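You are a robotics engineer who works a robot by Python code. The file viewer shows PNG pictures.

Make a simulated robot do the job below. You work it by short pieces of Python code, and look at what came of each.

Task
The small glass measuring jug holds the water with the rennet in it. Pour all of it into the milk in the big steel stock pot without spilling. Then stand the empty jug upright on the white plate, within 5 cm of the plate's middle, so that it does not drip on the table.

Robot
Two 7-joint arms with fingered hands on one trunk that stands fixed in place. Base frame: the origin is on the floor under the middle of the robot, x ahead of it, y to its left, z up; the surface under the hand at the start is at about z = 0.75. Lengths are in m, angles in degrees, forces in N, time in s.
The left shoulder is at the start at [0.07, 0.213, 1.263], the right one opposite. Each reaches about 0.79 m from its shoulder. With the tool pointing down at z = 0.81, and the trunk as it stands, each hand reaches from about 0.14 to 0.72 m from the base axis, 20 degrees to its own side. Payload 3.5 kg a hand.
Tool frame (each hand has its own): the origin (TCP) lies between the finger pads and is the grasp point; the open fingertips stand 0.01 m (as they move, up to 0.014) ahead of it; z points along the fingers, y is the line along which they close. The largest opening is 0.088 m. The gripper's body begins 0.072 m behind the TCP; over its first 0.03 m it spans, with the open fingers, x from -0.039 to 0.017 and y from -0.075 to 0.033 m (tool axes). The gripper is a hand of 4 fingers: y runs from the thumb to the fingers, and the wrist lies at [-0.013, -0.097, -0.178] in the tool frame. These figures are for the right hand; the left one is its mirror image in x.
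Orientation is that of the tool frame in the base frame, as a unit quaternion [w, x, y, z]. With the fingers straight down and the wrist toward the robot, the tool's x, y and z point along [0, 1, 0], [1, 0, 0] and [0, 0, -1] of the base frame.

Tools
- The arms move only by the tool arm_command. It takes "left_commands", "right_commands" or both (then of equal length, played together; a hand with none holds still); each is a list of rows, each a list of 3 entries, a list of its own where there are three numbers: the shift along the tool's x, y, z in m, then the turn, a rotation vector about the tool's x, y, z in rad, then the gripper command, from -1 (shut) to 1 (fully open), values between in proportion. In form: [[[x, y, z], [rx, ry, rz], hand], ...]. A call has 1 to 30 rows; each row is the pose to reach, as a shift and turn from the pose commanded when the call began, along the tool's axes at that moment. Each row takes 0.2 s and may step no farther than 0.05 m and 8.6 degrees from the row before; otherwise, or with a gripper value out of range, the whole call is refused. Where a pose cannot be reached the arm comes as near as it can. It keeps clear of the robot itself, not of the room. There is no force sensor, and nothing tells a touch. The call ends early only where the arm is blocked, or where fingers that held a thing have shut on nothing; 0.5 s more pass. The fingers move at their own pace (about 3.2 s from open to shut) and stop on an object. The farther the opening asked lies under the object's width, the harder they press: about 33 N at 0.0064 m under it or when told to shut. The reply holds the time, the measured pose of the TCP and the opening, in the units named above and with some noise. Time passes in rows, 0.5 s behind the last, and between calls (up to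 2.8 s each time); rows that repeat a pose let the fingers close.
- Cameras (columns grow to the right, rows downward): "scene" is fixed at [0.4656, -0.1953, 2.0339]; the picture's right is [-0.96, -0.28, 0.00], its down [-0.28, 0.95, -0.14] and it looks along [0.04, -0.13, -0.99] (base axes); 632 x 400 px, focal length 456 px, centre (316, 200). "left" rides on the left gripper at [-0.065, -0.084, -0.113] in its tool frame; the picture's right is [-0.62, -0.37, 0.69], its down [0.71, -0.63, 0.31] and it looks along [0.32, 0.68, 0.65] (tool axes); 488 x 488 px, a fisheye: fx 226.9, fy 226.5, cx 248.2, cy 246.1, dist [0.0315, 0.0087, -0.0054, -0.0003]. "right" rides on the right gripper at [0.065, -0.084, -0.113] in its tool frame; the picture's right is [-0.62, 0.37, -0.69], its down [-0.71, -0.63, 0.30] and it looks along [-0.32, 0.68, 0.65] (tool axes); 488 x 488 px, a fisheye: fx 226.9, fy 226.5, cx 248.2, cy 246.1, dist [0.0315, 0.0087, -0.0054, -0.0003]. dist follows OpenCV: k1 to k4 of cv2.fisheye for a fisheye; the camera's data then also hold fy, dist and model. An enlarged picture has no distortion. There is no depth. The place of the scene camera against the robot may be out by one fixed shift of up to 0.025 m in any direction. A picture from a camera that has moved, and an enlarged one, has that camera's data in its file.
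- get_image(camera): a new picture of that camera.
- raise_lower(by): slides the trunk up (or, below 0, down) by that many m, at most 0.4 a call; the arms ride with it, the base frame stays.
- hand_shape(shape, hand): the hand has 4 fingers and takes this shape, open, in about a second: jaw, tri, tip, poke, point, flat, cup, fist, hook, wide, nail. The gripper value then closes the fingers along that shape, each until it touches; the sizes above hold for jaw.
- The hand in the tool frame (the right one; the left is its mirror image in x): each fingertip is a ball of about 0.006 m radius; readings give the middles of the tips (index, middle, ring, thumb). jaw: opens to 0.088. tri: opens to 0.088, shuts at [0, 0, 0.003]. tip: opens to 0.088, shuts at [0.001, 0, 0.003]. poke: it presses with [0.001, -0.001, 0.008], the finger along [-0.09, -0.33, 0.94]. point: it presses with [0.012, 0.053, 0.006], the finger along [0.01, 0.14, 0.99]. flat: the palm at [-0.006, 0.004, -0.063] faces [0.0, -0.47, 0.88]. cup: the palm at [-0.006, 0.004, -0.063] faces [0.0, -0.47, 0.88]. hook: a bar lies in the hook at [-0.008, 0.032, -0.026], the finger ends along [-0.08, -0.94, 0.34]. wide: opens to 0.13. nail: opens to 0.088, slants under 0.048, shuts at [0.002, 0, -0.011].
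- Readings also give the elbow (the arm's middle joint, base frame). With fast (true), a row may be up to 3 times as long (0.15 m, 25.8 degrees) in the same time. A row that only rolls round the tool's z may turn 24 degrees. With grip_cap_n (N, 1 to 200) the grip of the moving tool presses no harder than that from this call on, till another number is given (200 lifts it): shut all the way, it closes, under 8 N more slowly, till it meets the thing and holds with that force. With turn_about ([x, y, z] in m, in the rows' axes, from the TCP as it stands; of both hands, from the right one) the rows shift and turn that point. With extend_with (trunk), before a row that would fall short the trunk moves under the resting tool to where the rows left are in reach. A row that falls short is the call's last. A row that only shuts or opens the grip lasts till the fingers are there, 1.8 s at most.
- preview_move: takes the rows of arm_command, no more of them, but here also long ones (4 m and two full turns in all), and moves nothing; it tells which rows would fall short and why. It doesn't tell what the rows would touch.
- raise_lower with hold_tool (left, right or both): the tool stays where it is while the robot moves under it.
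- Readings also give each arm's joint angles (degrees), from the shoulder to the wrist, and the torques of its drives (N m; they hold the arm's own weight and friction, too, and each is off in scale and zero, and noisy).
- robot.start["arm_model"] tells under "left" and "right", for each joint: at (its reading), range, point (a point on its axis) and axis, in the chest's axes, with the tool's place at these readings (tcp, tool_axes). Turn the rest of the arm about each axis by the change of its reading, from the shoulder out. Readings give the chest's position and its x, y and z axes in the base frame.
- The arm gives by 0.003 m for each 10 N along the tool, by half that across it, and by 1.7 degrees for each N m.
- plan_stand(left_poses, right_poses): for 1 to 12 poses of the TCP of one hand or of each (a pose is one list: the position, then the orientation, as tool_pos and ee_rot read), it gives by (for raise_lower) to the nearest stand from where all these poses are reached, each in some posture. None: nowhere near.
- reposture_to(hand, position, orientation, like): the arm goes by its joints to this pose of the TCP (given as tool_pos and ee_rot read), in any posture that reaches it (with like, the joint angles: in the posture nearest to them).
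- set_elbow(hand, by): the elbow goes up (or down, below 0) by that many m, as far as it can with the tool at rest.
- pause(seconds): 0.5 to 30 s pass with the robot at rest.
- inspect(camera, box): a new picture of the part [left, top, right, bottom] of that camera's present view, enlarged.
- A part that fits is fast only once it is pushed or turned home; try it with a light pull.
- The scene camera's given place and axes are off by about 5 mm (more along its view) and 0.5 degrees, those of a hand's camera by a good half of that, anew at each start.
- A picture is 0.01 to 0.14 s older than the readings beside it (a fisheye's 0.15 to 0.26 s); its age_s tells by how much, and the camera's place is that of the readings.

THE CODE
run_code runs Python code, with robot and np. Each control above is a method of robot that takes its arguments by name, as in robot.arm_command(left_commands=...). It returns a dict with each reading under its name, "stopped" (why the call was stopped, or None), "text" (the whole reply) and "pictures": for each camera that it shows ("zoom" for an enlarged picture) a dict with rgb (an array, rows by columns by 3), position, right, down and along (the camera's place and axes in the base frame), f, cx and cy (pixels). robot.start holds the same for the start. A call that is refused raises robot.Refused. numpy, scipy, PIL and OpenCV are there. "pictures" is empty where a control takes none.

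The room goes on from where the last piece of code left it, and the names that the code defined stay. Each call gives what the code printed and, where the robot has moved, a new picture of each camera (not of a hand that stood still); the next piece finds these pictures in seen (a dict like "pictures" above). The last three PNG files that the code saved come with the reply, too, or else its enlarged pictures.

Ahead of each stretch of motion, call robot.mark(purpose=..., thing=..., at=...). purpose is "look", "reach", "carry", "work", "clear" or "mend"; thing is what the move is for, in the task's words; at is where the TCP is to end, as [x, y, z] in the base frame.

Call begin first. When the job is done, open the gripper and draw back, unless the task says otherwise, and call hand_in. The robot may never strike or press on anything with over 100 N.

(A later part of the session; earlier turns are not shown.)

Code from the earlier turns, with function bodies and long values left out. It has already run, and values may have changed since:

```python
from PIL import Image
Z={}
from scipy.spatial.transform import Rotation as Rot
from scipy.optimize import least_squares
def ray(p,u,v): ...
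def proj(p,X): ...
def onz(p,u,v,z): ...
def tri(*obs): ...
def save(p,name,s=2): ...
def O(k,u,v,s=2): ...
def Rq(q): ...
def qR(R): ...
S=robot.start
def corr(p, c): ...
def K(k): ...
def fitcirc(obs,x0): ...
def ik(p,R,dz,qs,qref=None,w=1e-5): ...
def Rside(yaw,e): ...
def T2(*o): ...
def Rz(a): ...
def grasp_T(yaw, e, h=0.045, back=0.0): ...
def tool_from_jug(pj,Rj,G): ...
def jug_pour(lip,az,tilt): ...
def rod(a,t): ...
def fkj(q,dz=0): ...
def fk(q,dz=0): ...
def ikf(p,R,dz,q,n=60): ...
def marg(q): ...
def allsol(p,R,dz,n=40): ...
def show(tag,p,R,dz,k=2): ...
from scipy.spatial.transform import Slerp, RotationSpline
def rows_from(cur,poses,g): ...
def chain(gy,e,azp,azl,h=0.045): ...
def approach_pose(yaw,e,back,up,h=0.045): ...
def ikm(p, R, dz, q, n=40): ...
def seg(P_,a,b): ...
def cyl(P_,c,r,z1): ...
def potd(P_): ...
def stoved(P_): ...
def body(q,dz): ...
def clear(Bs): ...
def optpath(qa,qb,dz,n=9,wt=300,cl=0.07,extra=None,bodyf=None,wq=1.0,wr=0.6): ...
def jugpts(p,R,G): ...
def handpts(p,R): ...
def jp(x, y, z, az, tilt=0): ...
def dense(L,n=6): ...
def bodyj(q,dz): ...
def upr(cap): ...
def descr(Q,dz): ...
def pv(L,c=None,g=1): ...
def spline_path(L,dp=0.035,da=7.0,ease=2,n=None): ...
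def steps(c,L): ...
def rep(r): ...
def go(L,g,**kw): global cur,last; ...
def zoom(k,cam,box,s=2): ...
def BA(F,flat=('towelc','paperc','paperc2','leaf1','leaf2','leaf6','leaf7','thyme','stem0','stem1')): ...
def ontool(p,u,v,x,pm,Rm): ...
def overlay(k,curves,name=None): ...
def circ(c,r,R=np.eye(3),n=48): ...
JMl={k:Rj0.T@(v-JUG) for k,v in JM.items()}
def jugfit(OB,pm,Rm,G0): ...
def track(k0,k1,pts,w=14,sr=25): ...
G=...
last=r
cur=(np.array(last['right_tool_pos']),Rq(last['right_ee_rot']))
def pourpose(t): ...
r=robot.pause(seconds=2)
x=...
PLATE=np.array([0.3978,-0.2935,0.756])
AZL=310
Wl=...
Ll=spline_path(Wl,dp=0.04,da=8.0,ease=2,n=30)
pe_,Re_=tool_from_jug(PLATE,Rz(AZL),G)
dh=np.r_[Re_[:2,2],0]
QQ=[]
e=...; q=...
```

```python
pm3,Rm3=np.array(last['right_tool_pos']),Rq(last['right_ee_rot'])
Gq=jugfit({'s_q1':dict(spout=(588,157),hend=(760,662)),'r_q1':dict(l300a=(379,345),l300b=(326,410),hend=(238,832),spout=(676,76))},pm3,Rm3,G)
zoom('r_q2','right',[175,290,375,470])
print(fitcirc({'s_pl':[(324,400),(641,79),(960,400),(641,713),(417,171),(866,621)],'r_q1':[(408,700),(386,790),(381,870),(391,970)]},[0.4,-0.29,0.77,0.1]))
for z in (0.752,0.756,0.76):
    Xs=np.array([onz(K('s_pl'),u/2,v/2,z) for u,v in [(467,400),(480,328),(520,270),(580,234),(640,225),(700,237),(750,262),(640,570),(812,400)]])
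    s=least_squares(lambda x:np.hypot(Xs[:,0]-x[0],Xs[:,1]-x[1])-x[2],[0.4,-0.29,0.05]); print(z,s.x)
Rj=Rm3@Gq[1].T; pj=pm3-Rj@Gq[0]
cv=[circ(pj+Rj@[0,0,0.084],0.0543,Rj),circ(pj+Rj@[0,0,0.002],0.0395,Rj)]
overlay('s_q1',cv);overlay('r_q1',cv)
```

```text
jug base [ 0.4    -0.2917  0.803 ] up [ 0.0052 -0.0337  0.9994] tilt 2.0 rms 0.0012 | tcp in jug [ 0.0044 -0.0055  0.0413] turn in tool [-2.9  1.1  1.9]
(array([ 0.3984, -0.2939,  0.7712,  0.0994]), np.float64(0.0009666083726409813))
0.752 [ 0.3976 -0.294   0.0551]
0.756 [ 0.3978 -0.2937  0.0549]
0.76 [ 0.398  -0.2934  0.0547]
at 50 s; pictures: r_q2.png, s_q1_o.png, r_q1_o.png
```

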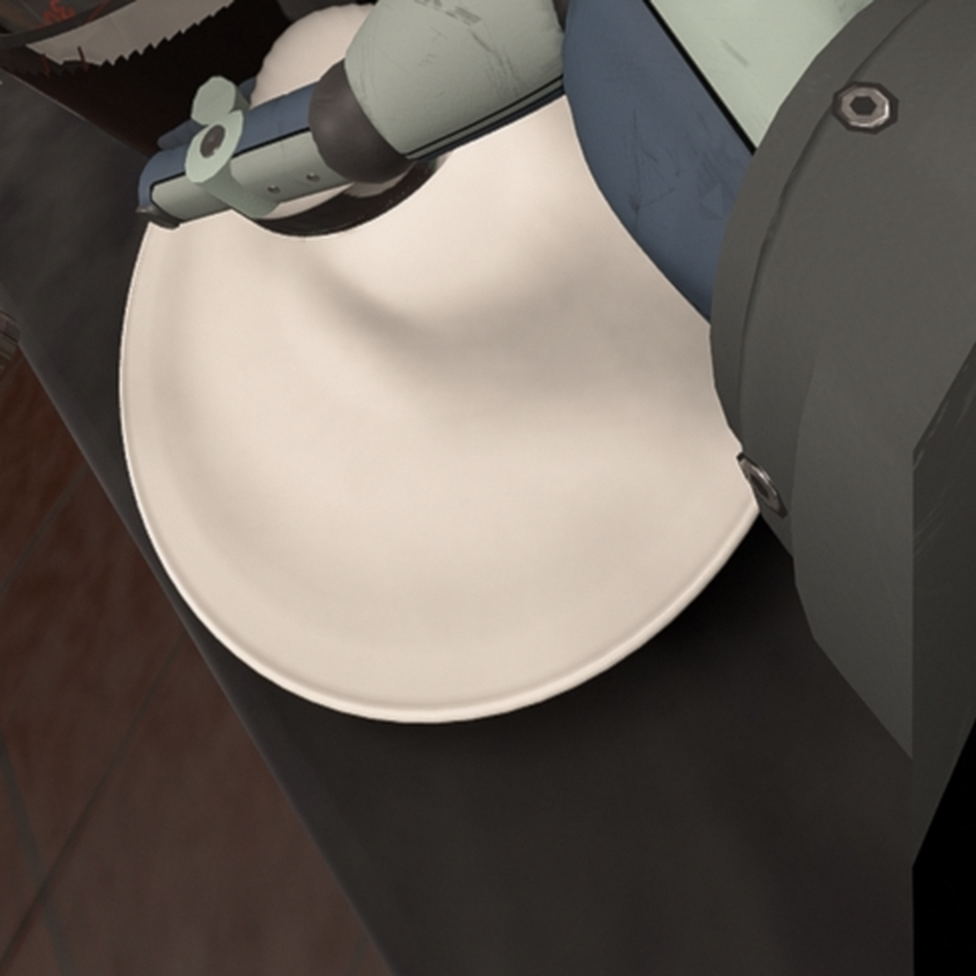

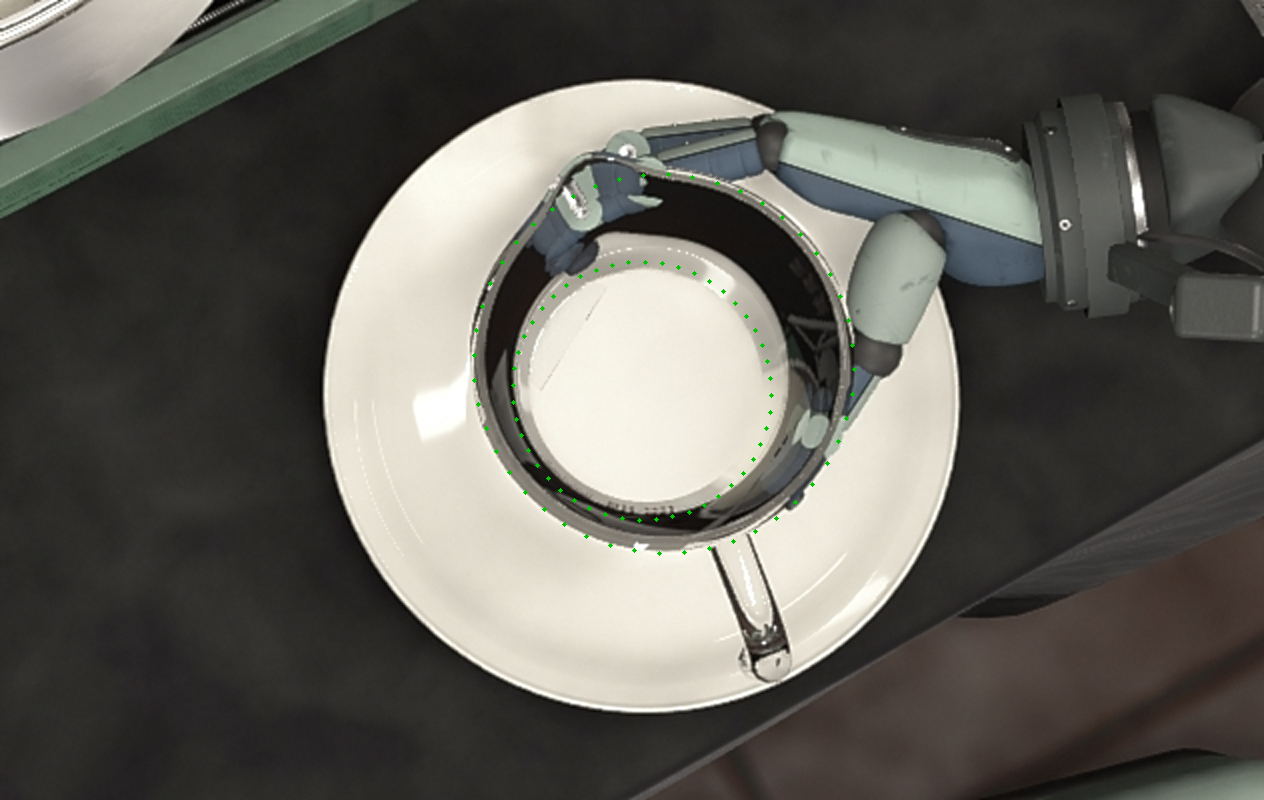

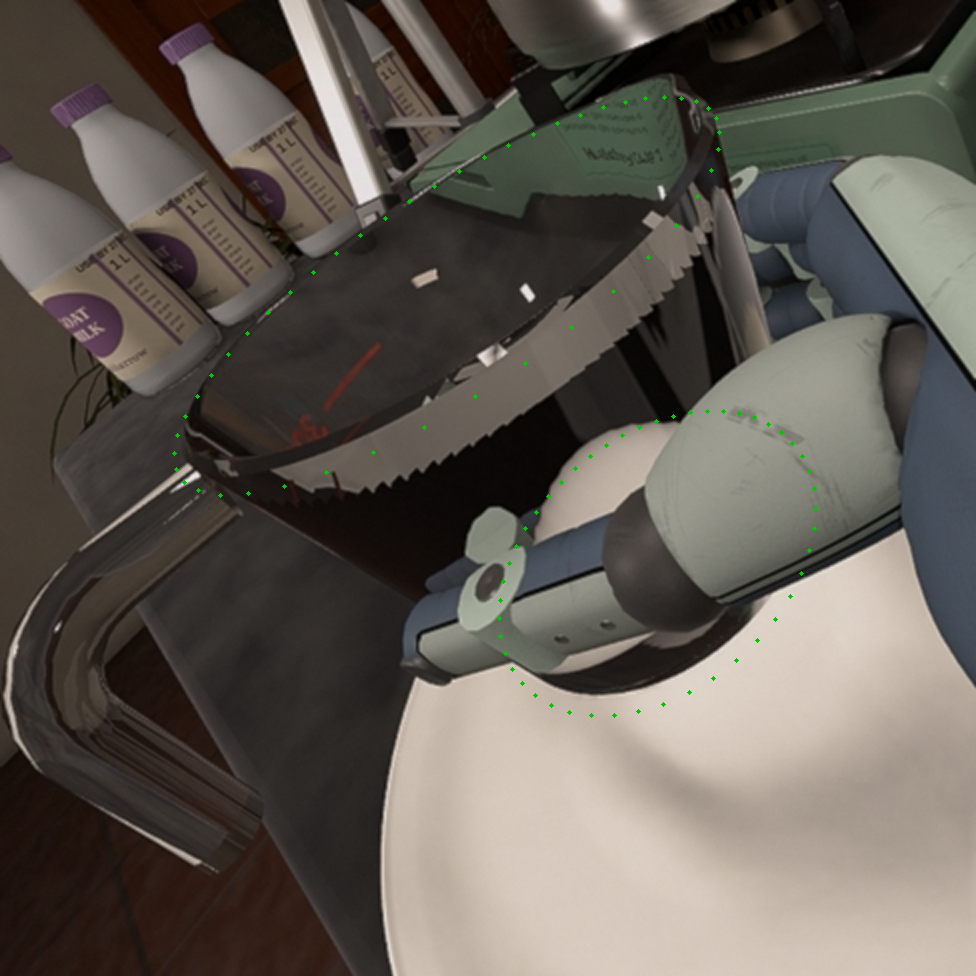

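```python
def circres(k,pts,c,Rj,r):
    a=np.linspace(0,2*np.pi,1500); X=c+np.c_[r*np.cos(a),r*np.sin(a),0*a]@Rj.T; out=[]
    for u,v in pts:
        o,d=ray(K(k),u/2,v/2); out.append(np.linalg.norm(np.cross(X-o,d),axis=1).min())
    return out
def res(x):
    R=Rot.from_rotvec(x[3:]).as_matrix()@Rj; p=pj+x[:3]; r=[]
    for k,o in {'s_q1':dict(spout=(588,157),hend=(760,662)),'r_q1':dict(l300a=(379,345),l300b=(326,410),hend=(238,832))}.items():
        for n,(u,v) in o.items():
            oo,d=ray(K(k),u/2,v/2); r+=list(np.cross(p+R@JMl[n]-oo,d))
    r+=circres('r_q1',[(240,477),(330,450),(430,403),(560,315),(650,228),(250,330),(420,195)],p+R@[0,0,0.084],R,0.0535)
    r+=circres('s_q1',[(472,360),(660,551),(850,360),(528,497),(795,228)],p+R@[0,0,0.084],R,0.0535)
    return np.array(r)
s=least_squares(res,np.zeros(6),diff_step=None,x_scale=[.001]*3+[.02]*3); Rn=Rot.from_rotvec(s.x[3:]).as_matrix()@Rj; pn=pj+s.x[:3]
print(pn,Rn[:,2],np.degrees(np.arccos(Rn[2,2])),np.abs(s.fun).max())
cur=(pm3,Rm3)
ax=np.cross(Rn[:,2],[0,0,1]); Rc=Rot.from_rotvec(0.7*ax).as_matrix(); Rt=Rc@Rm3
pt=np.array([0.398,-0.2937,0.7555])+Rc@(pm3-pn); print(pt,'pitch',np.degrees(np.arcsin(-Rt[2,2])))
assert abs(pt[2]-0.797)<0.003 and np.degrees(np.arcsin(-Rt[2,2]))>9
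sl=Slerp([0,1],Rot.from_matrix([Rm3,Rt]))
Ld=[(pm3+(pt-pm3)*f,sl(min(1,1.2*f)).as_matrix()) for f in (0.1,0.28,0.48,0.66,0.79,0.88,0.94,0.98,1)]
tx=pv(Ld,g=-1); print(tx); assert tx.startswith('every')
robot.mark(purpose='carry',thing='empty jug to the white plate',at=[float(v) for v in pt])
go(Ld,-1)
zoom('s_q3','scene',[305,190,395,280]); zoom('r_q3','right',[110,180,330,400]);
```

```text
[ 0.3992 -0.2925  0.804 ] [ 0.0208 -0.0195  0.9996] 1.6332803910955174 0.001396867722361212
[ 0.3965 -0.3006  0.7957] pitch 9.795410937904252
every row is in reach
{'stopped': 'stopped in row 9 (right hand): the arm was blocked; the commanded pose is now the measured one', 't': 52.8, 'right_tool_pos': [0.398, -0.306, 0.8105], 'right_ee_rot': [-0.305, 0.66, 0.395, 0.561], 'right_gripper_width': 0.0837, 'right_shape': 'wide', 'right_fingertips': [[0.0047, 0.0501, 0.0016], [-0.0093, 0.0456, 0.0041], [-0.0241, 0.0427, 0.0005], [0.0034, -0.0489, 0.0009]], 'right_joint angles': [16.3, 50.3, 78.8, 58.9, -73.6, -12.9, -17.3], 'right_joint torques': [5.47, 7.89, 2.77, 0.34, -2.3, -0.22, 0.13], 'right_elbow': [0.1229, -0.4239, 1.0589], "right joints allow a turn about the tool's z of": [170.0, -10.0], 'chest position': [0.0031, -0.0011, 1.2644]}
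err [ 0.0015 -0.0054  0.0148] [-0.7253  0.3592  0.0897]
at 53 s; pictures: scene, right, s_q3.png, r_q3.png
```

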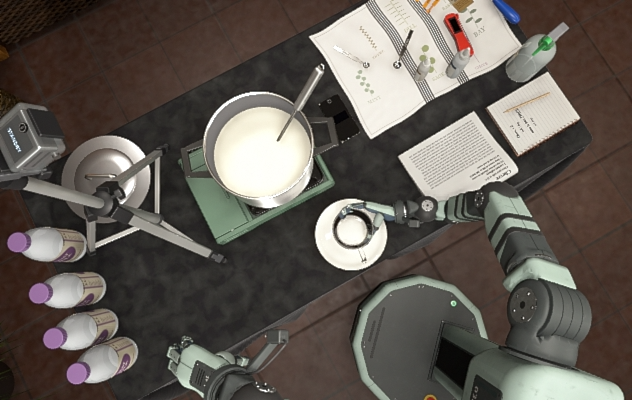

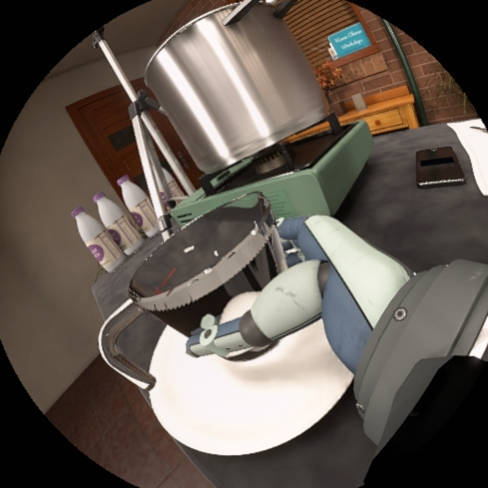

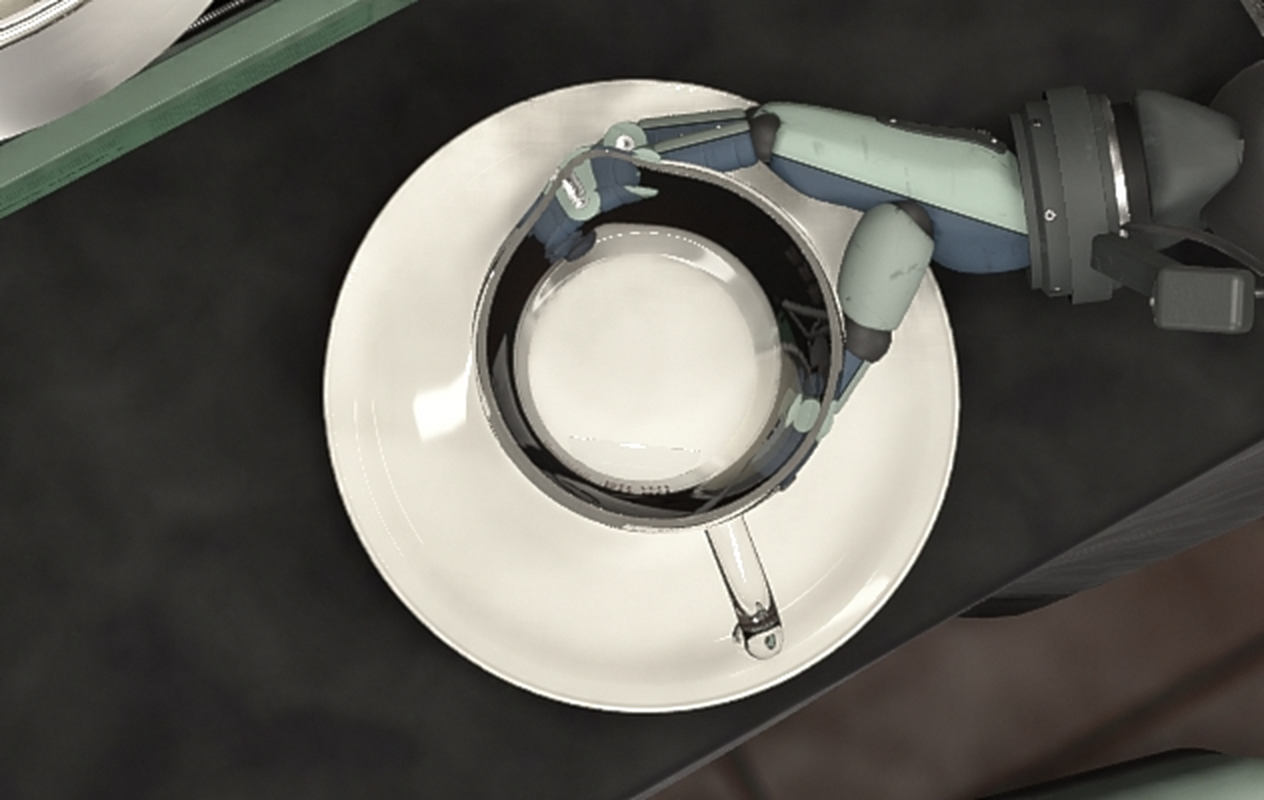

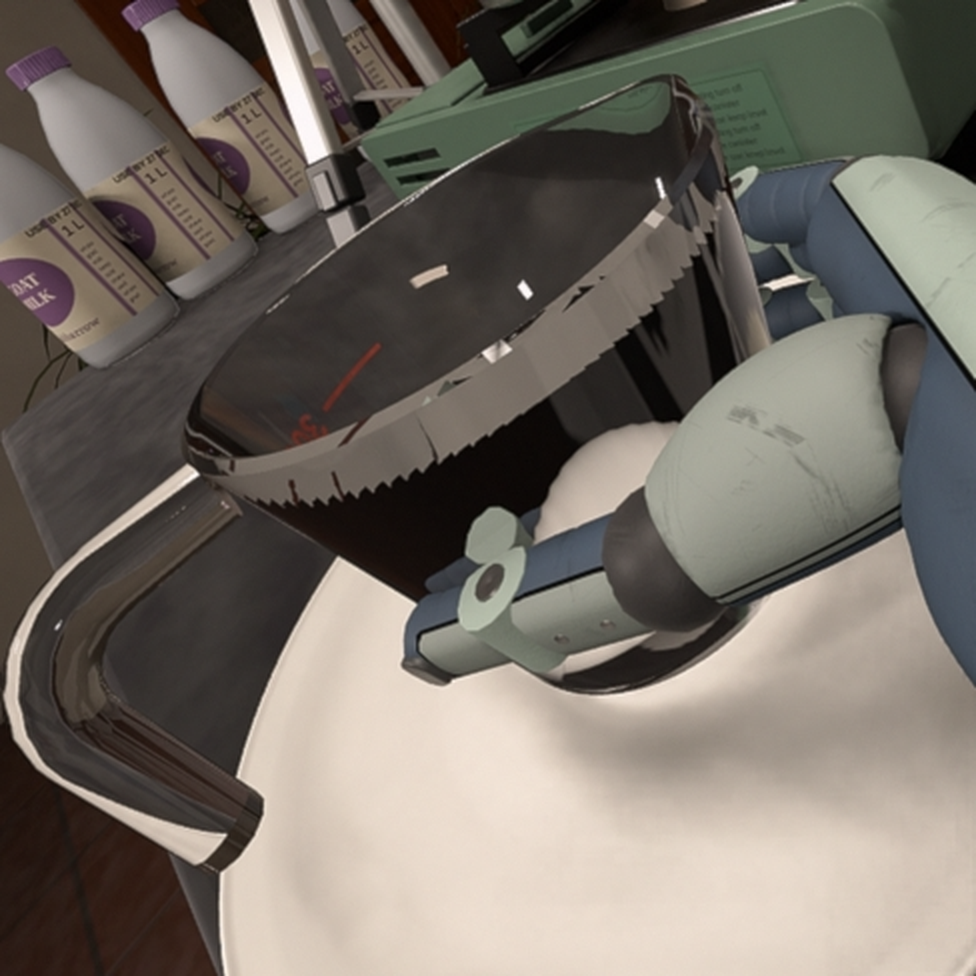

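```python
print(last['text'])
Z['s_0']=dict(S['pictures']['scene']);Z['s_0']['cam']='s'
im=Image.fromarray(np.asarray(Z['s_0']['rgb']).astype('uint8')).crop((380,100,540,240)).resize((1280,1120),Image.BICUBIC); im.save('card0.png')
zoom('s_card','scene',[380,120,530,250]); zoom('r_card','right',[400,90,488,270])
print(tri((K('r_tab'),381/2,324/2),(K('s_0'),443,217)),tri((K('r_tab'),360/2,644/2),(K('s_0'),518,170)))
print(fk(np.array(last['right_joint angles']),0.001)[2][3:7])
```

```text
t: 52.8
left_tool_pos: [0.5819, -0.012, 1.3166]
left_ee_rot: [-0.002, 0.707, 0.707, 0.0]
left_gripper_width: 0.0875
left_shape: jaw
left_fingertips: [[-0.0055, 0.0494, 0.0016], [0.0093, 0.0493, 0.0023], [0.0231, 0.0497, -0.0008], [-0.0007, -0.0504, 0.0009]]
left_joint angles: [151.9, -13.9, 31.6, 65.6, 33.8, -45.4, 0.7]
left_joint torques: [11.85, 4.67, 0.8, -6.42, -0.27, 0.44, -0.08]
left_elbow: [0.2251, 0.1267, 1.4994]
right_tool_pos: [0.398, -0.306, 0.8105]
right_ee_rot: [-0.305, 0.66, 0.395, 0.561]
right_gripper_width: 0.0837
right_shape: wide
right_fingertips: [[0.0047, 0.0501, 0.0016], [-0.0093, 0.0456, 0.0041], [-0.0241, 0.0427, 0.0005], [0.0034, -0.0489, 0.0009]]
right_joint angles: [16.3, 50.3, 78.8, 58.9, -73.6, -12.9, -17.3]
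right_joint torques: [5.47, 7.89, 2.77, 0.34, -2.3, -0.22, 0.13]
right_elbow: [0.1229, -0.4239, 1.0589]
right joints allow a turn about the tool's z of: [170.0, -10.0]
trunk travel left (down, up): [-0.827, 0.013]
chest position: [0.0031, -0.0011, 1.2644]
chest axes: [[1.0, -0.0001, -0.0024], [0.0001, 1.0, 0.0014], [0.0024, -0.0014, 1.0]]
stopped in row 9 (right hand): the arm was blocked; the commanded pose is now the measured one
(array([ 0.1763, -0.4017,  0.8262]), [0.0003, 0.0003]) (array([ 0.0202, -0.5739,  0.852 ]), [0.0013, 0.0013])
[[ 0.1242 -0.421   1.0608]
 [ 0.1536 -0.4185  0.8392]
 [ 0.2242 -0.4071  0.8283]
 [ 0.2747 -0.3865  0.8217]]
at 53 s; pictures: card0.png, s_card.png, r_card.png
```

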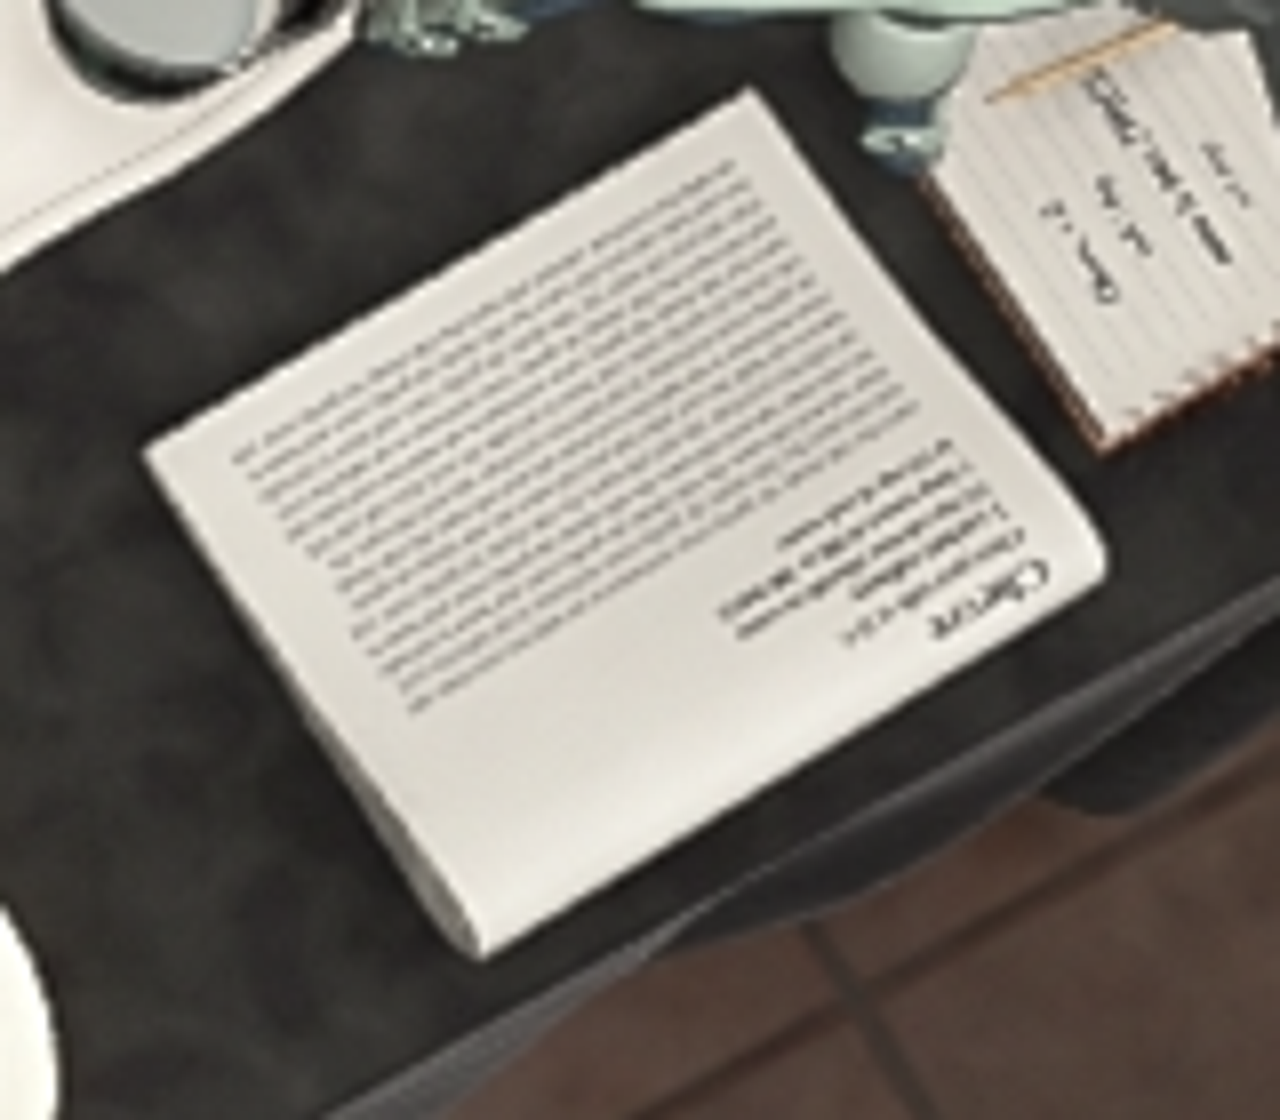

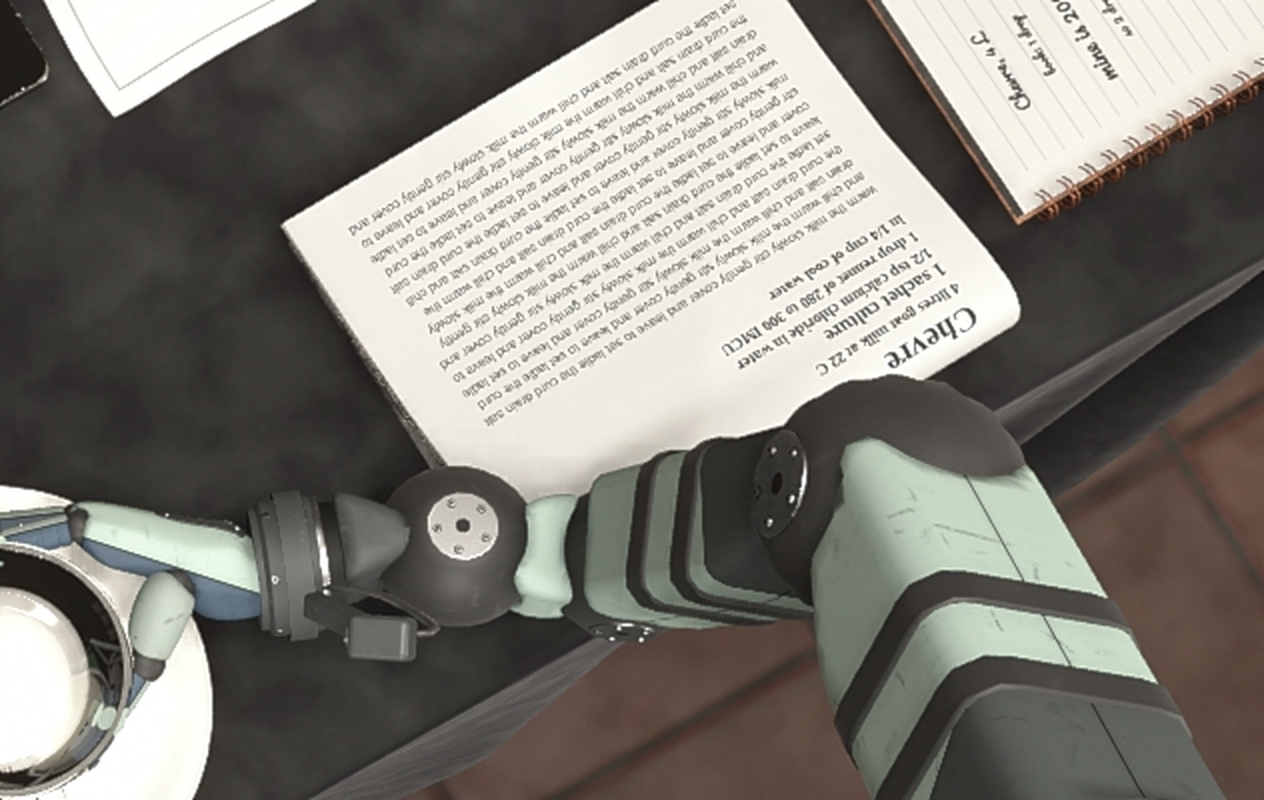

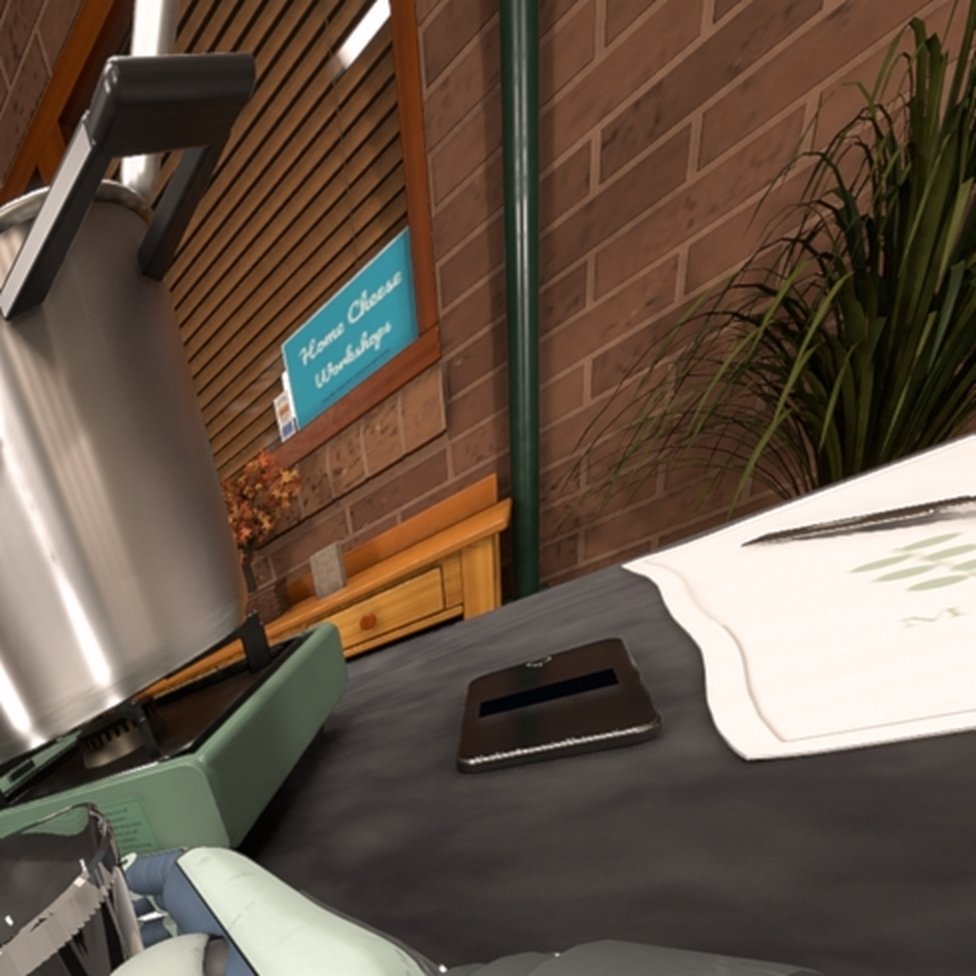

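```python
for z in (0.76,0.8): print(onz(K('s_0'),440.3,219.6,z),onz(K('s_0'),518,172,z))
print('booklet corners then',onz(K('s_0'),380+143/8,100+456/8,0.757),onz(K('s_0'),380+1107/8,100+570/8,0.79),'now',onz(K('s_card'),282/2,225/2,0.757),onz(K('s_card'),1019/2,315/2,0.79))
cur=(np.array(last['right_tool_pos']),Rq(last['right_ee_rot']))
cj=np.array([0.399,-0.2925,0.756])
def placed(da,h): return cj+[0,0,h]+Rz(da)@Rc@(pm3-pn),Rz(da)@Rt
def bookd(X):
    X=np.c_[X[:,:2],0*X[:,0]]; c=np.r_[onz(K('s_0'),440.3,219.6,0.79)[:2],0]; return np.minimum(seg(X,c,[0.327,-0.549,0]),seg(X,c,np.r_[onz(K('s_0'),518,172,0.79)[:2],0]))
for da in (-22,-28,-34):
    Lm=spline_path([cur,placed(da*0.25,0.024),placed(da*0.7,0.022),placed(da,0.008)],dp=0.008,da=4,ease=2)+[placed(da,h) for h in (0.005,0.0025,0.001,0)]
    p_,R_=Lm[-1]; dh=np.r_[R_[:2,2],0]
    print(da,steps(cur,Lm),pv(Lm+[(p_-0.03*dh+[0,0,0.012],R_),(p_-0.06*dh+[0,0,0.06],R_),(p_-0.07*dh+[0,0,0.13],R_)],g=-1))
    q=np.array(last['right_joint angles'])
    for p,R in Lm: q,e=ikm(p,R,0,q,n=1)
    pts=fk(q)[2]; print('   ',q.round(0),pts[3:6].round(3).tolist(),bookd(pts[4:6]))
```

```text
[ 0.1665 -0.404   0.76  ] [-0.014  -0.5983  0.76  ]
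[ 0.1758 -0.3974  0.8   ] [ 0.0009 -0.5857  0.8   ]
booklet corners then [ 0.3272 -0.5468  0.757 ] [-0.0034 -0.5912  0.79  ] now [ 0.3268 -0.5483  0.757 ] [-0.002 -0.591  0.79 ]
-22 (13, np.float64(0.006), np.float64(3.7)) every row is in reach
    [ -4.  42. 111.  70. -68.  -6. -37.] [[0.065, -0.391, 1.027], [0.124, -0.323, 0.822], [0.195, -0.33, 0.81]] [0.0903 0.0725]
-28 (14, np.float64(0.0057), np.float64(3.8)) every row is in reach
    [ -6.  39. 115.  72. -69.  -3. -41.] [[0.057, -0.379, 1.018], [0.121, -0.298, 0.82], [0.192, -0.308, 0.81]] [0.1134 0.0927]
-34 (15, np.float64(0.0055), np.float64(4.0)) every row is in reach
    [ -8.  36. 119.  73. -71.   0. -45.] [[0.049, -0.363, 1.009], [0.121, -0.272, 0.818], [0.192, -0.287, 0.81]] [0.1373 0.1139]
at 53 s; pictures: scene
```

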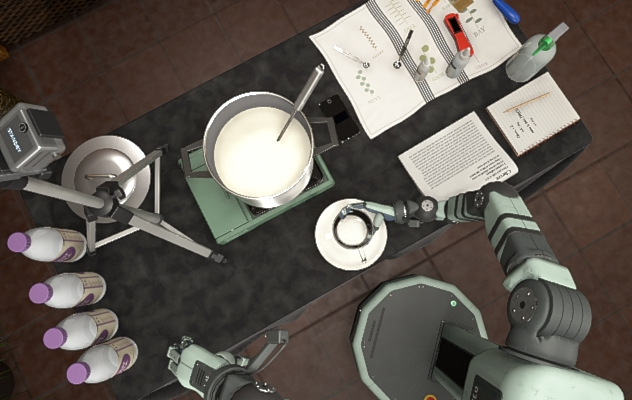

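```python
DA=-28
Lm=spline_path([cur,placed(DA*0.25,0.023),placed(DA*0.7,0.02),placed(DA,0.007)],dp=0.008,da=4,ease=2)+[placed(DA,h) for h in (0.0045,0.003)]
robot.mark(purpose='mend',thing='empty jug to the white plate, wrist clear of the booklet',at=[float(v) for v in placed(DA,0)[0]])
go(Lm,-1)
zoom('s_q4','scene',[305,160,470,290]); zoom('r_q4','right',[110,180,330,400]);
print(track('r_q3','r_q4',[(238,832),(215,470),(350,380),(489,583)]))
```

```text
{'stopped': None, 't': 55.7, 'right_tool_pos': [0.3954, -0.2966, 0.7991], 'right_ee_rot': [-0.162, 0.732, 0.223, 0.623], 'right_gripper_width': 0.0838, 'right_shape': 'wide', 'right_fingertips': [[0.0047, 0.0501, 0.0016], [-0.0093, 0.0456, 0.0041], [-0.0231, 0.0435, -0.0004], [0.0034, -0.0489, 0.0009]], 'right_joint angles': [-1.5, 40.8, 105.3, 71.5, -74.3, 2.8, -38.8], 'right_joint torques': [3.33, 5.95, 2.32, 2.14, -1.64, -0.5, 0.13], 'right_elbow': [0.0705, -0.3838, 1.0209], "right joints allow a turn about the tool's z of": [230.0, -30.0], 'chest position': [0.0036, -0.0021, 1.2643]}
err [ 0.0009  0.0013 -0.0001] [-0.0827  0.0219  0.1766]
[[  -3.7422    9.5843]
 [  -0.3636    0.9092]
 [-113.1374   56.7673]
 [  -0.0804   -0.4631]]
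at 56 s; pictures: scene, right, s_q4.png, r_q4.png
```

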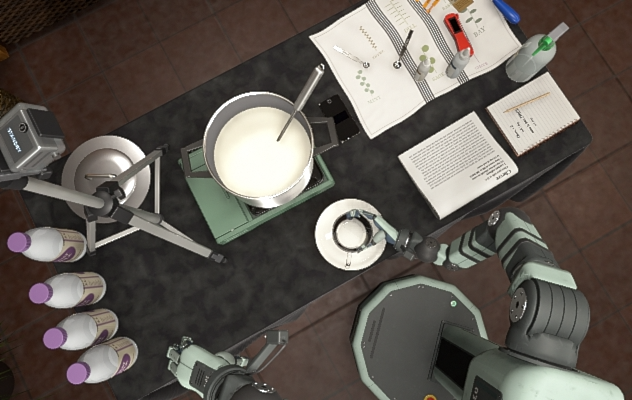

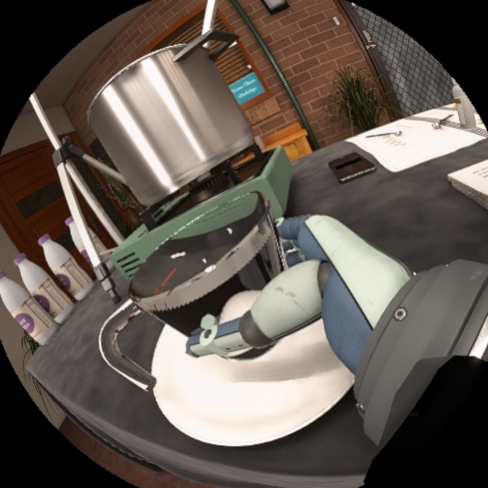

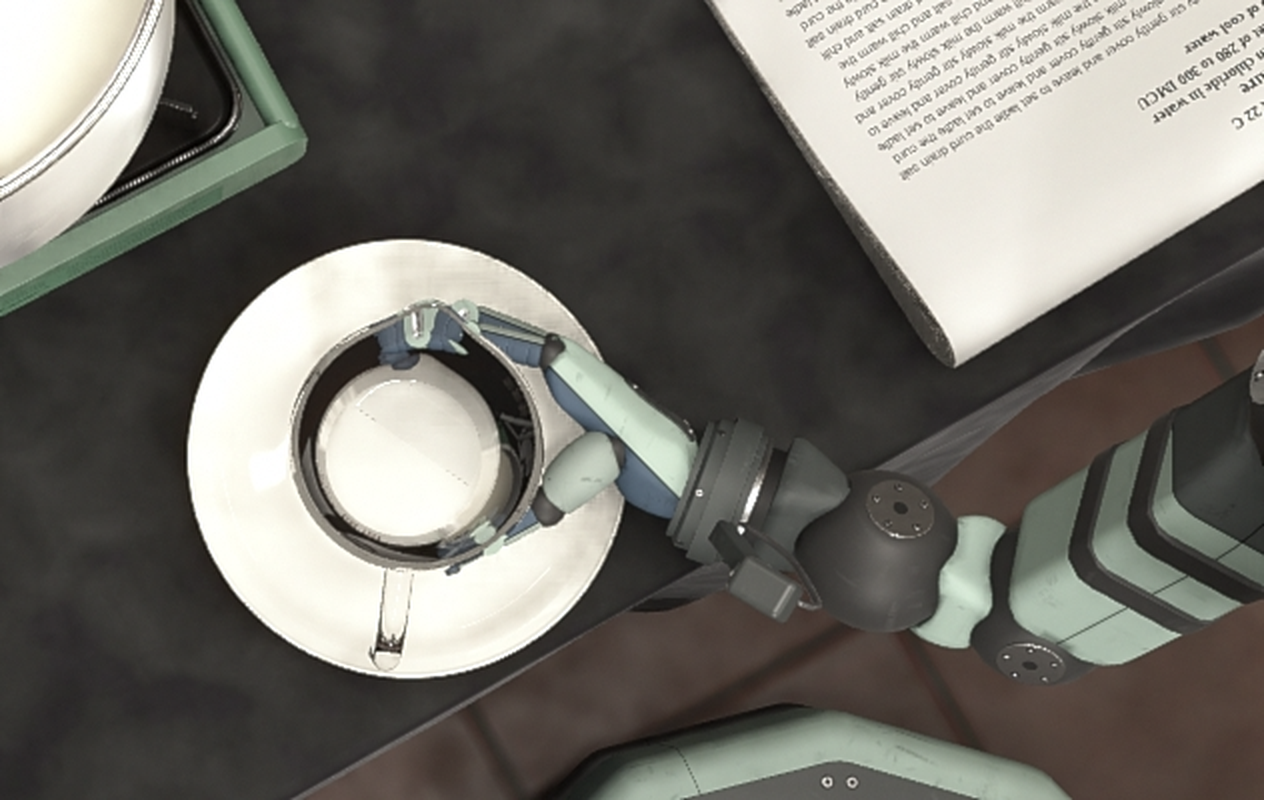

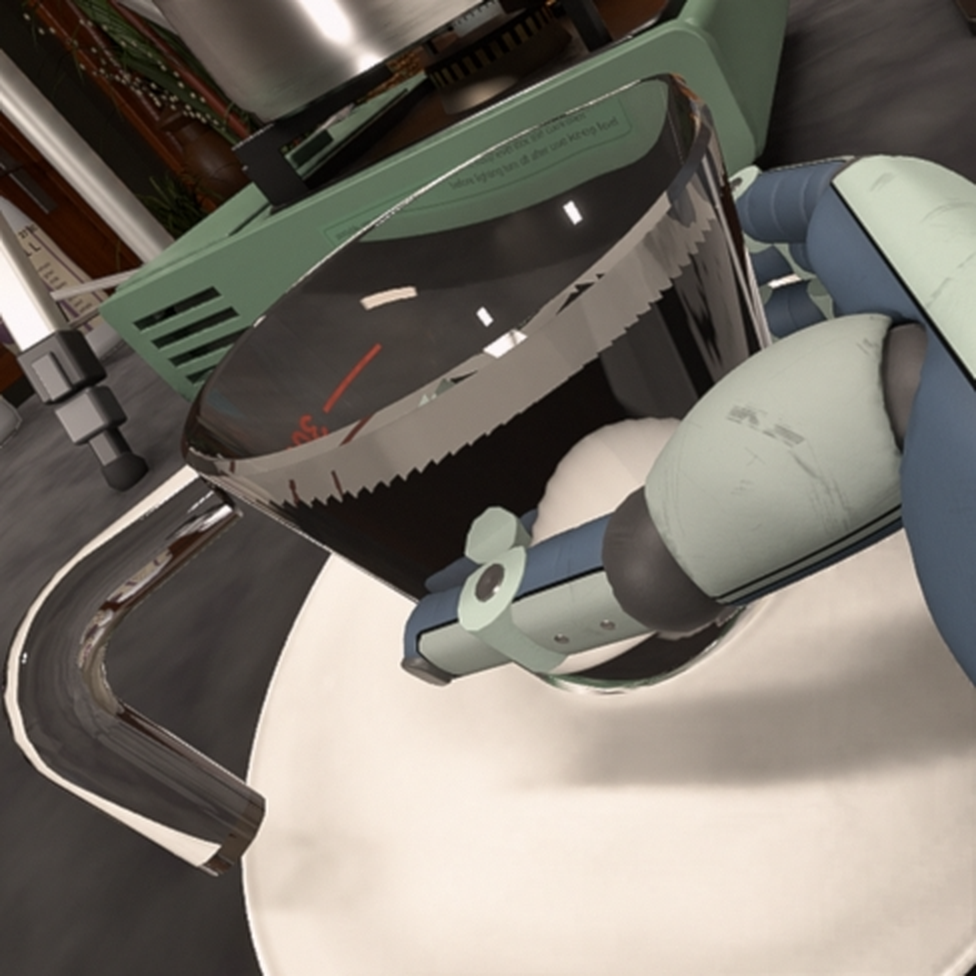

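```python
D=[([39.7,45.8,117.4,32.4,-54.0,99.3,-26.2],[11.31,10.02,2.13,-0.51,-0.89,-0.5,0.15]),
([95.7,55.0,64.4,102.3,-3.6,70.6,9.6],[15.16,-1.09,8.17,-0.65,-1.68,0.34,0.13]),
([64.4,63.4,106.6,96.9,7.2,33.1,84.1],[13.78,4.37,8.68,1.61,-2.05,0.0,-0.05]),
([60.8,66.2,109.1,95.4,2.2,23.2,99.7],[13.52,4.71,8.87,1.77,-2.1,-0.09,-0.07]),
([27.4,56.2,62.6,72.3,-77.8,-4.9,-19.6],[6.26,8.17,2.34,0.4,-2.2,-0.23,0.18]),
([16.3,50.3,78.8,58.9,-73.6,-12.9,-17.3],[5.47,7.89,2.77,0.34,-2.3,-0.22,0.13]),
(last['right_joint angles'],last['right_joint torques'])]
for q,t in D:
    p,R,pts,J=fkj(np.array(q)); a=J[3:,4]/0.2; c=pts[5]+0.45*(p-pts[5]); lev=np.cross(a,c-pts[4])[2]; print(round(lev,3),t[4],round(t[4]/lev,2),'tcp lever',J[2,4].round(3))
```

```text
-0.068 -0.89 13.18 tcp lever -0.068
-0.111 -1.68 15.16 tcp lever -0.162
-0.142 -2.05 14.44 tcp lever -0.231
-0.149 -2.1 14.12 tcp lever -0.245
-0.156 -2.2 14.11 tcp lever -0.261
-0.154 -2.3 14.92 tcp lever -0.256
-0.139 -1.64 11.83 tcp lever -0.233
at 56 s; pictures: none, as the robot has not moved
```

```python
robot.mark(purpose='carry',thing='empty jug to the white plate',at=[float(v) for v in placed(DA,0.001)[0]])
go([placed(DA,0.002),placed(DA,0.001)],-1)
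zoom('r_q5','right',[110,180,330,400]);
print(track('r_q4','r_q5',[(238,836),(215,470),(350,380),(489,583),(120,470)]))
```

```text
{'stopped': None, 't': 56.4, 'right_tool_pos': [0.3953, -0.2972, 0.7985], 'right_ee_rot': [-0.16, 0.732, 0.222, 0.623], 'right_gripper_width': 0.0838, 'right_shape': 'wide', 'right_fingertips': [[0.0045, 0.0505, 0.0016], [-0.0093, 0.0456, 0.0041], [-0.0231, 0.0435, -0.0004], [0.0034, -0.0489, 0.0009]], 'right_joint angles': [-1.4, 40.5, 105.2, 70.9, -74.3, 2.6, -38.7], 'right_joint torques': [2.89, 5.1, 1.86, 1.66, -0.77, -0.04, 0.1], 'right_elbow': [0.0693, -0.3861, 1.0213], "right joints allow a turn about the tool's z of": [220.0, -30.0], 'chest position': [0.0032, -0.0018, 1.2644]}
err [0.0008 0.0007 0.0013] [-0.1791 -0.0104 -0.0503]
[[-1.6065 -2.0266]
 [-2.2797 -1.4314]
 [-5.2373  2.7784]
 [-1.3554 -1.2319]
 [-2.1098 -0.6653]]
at 57 s; pictures: scene, r_q5.png
```

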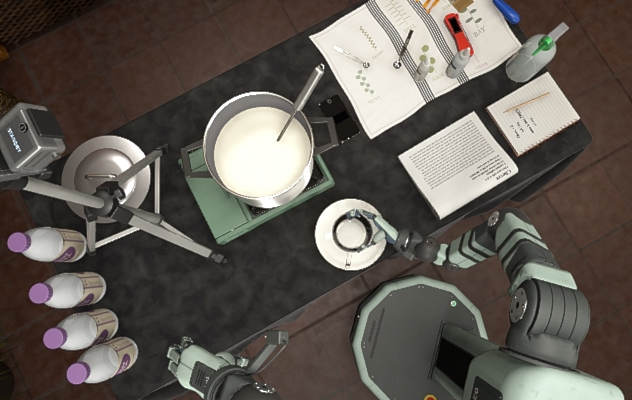

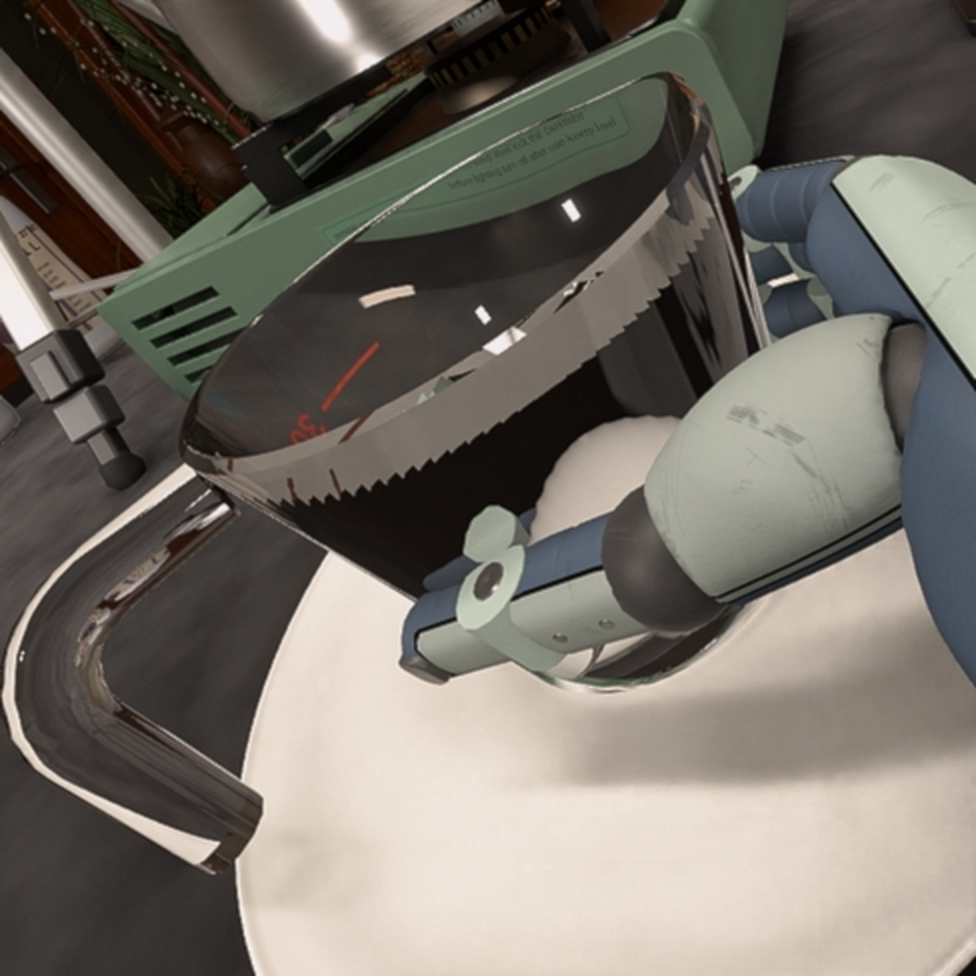

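```python
p_,R_=placed(DA,0.0025); dh=np.r_[R_[:2,2],0]; dh/=np.linalg.norm(dh)
Lr=spline_path([(p_,R_),(p_-0.03*dh+[0,0,0.012],R_),(p_-0.065*dh+[0,0,0.06],R_),(p_-0.08*dh+[0,0,0.14],R_)],dp=0.022,da=5,ease=3)
tx=pv([(p_,R_)]+Lr); print(steps(cur,Lr),tx); assert tx.startswith('every')
robot.mark(purpose='clear',thing='empty jug on the white plate',at=[float(v) for v in Lr[-1][0]])
go([(p_,R_),(p_,R_)],[0.35,1])
if last['right_gripper_width']>0.12 and last['stopped'] is None:
    go(Lr,1)
zoom('s_e1','scene',[305,190,395,280]); zoom('r_e1','right',[130,260,330,460]); zoom('s_e2','scene',[160,0,600,290]);
```

```text
(11, np.float64(0.0218), np.float64(0.0)) every row is in reach
{'stopped': None, 't': 59.0, 'right_tool_pos': [0.3954, -0.2972, 0.7985], 'right_ee_rot': [-0.162, 0.733, 0.221, 0.622], 'right_gripper_width': 0.1296, 'right_shape': 'wide', 'right_fingertips': [[0.0049, 0.0696, -0.0122], [-0.0096, 0.071, -0.0104], [-0.0232, 0.0716, -0.0139], [0.0002, -0.0712, -0.0134]], 'right_joint angles': [-1.4, 40.7, 105.2, 71.2, -74.2, 2.8, -38.6], 'right_joint torques': [2.62, 5.39, 1.73, 2.06, -1.17, -0.32, -0.07], 'right_elbow': [0.0734, -0.3855, 1.0246], "right joints allow a turn about the tool's z of": [230.0, -30.0], 'chest position': [0.0033, -0.0021, 1.2643]}
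err [ 0.0009  0.0007 -0.0002] [0.0164 0.2143 0.0019]
{'stopped': None, 't': 61.6, 'right_tool_pos': [0.327, -0.3391, 0.9388], 'right_ee_rot': [-0.161, 0.734, 0.221, 0.622], 'right_gripper_width': 0.1296, 'right_shape': 'wide', 'right_fingertips': [[0.0049, 0.0696, -0.0122], [-0.0096, 0.071, -0.0104], [-0.0232, 0.0716, -0.0139], [0.0002, -0.0712, -0.0134]], 'right_joint angles': [-26.5, 67.7, 119.5, 115.3, -81.2, 1.9, -53.1], 'right_joint torques': [-0.69, 7.53, 1.5, 2.82, -1.02, -0.56, -0.01], 'right_elbow': [0.0221, -0.4748, 1.1384], "right joints allow a turn about the tool's z of": [190.0, -90.0], 'chest position': [0.0017, -0.0021, 1.2639]}
err [0.0009 0.0004 0.0001] [-0.086   0.2603 -0.0949]
at 62 s; pictures: scene, right, s_e1.png, r_e1.png, s_e2.png
```

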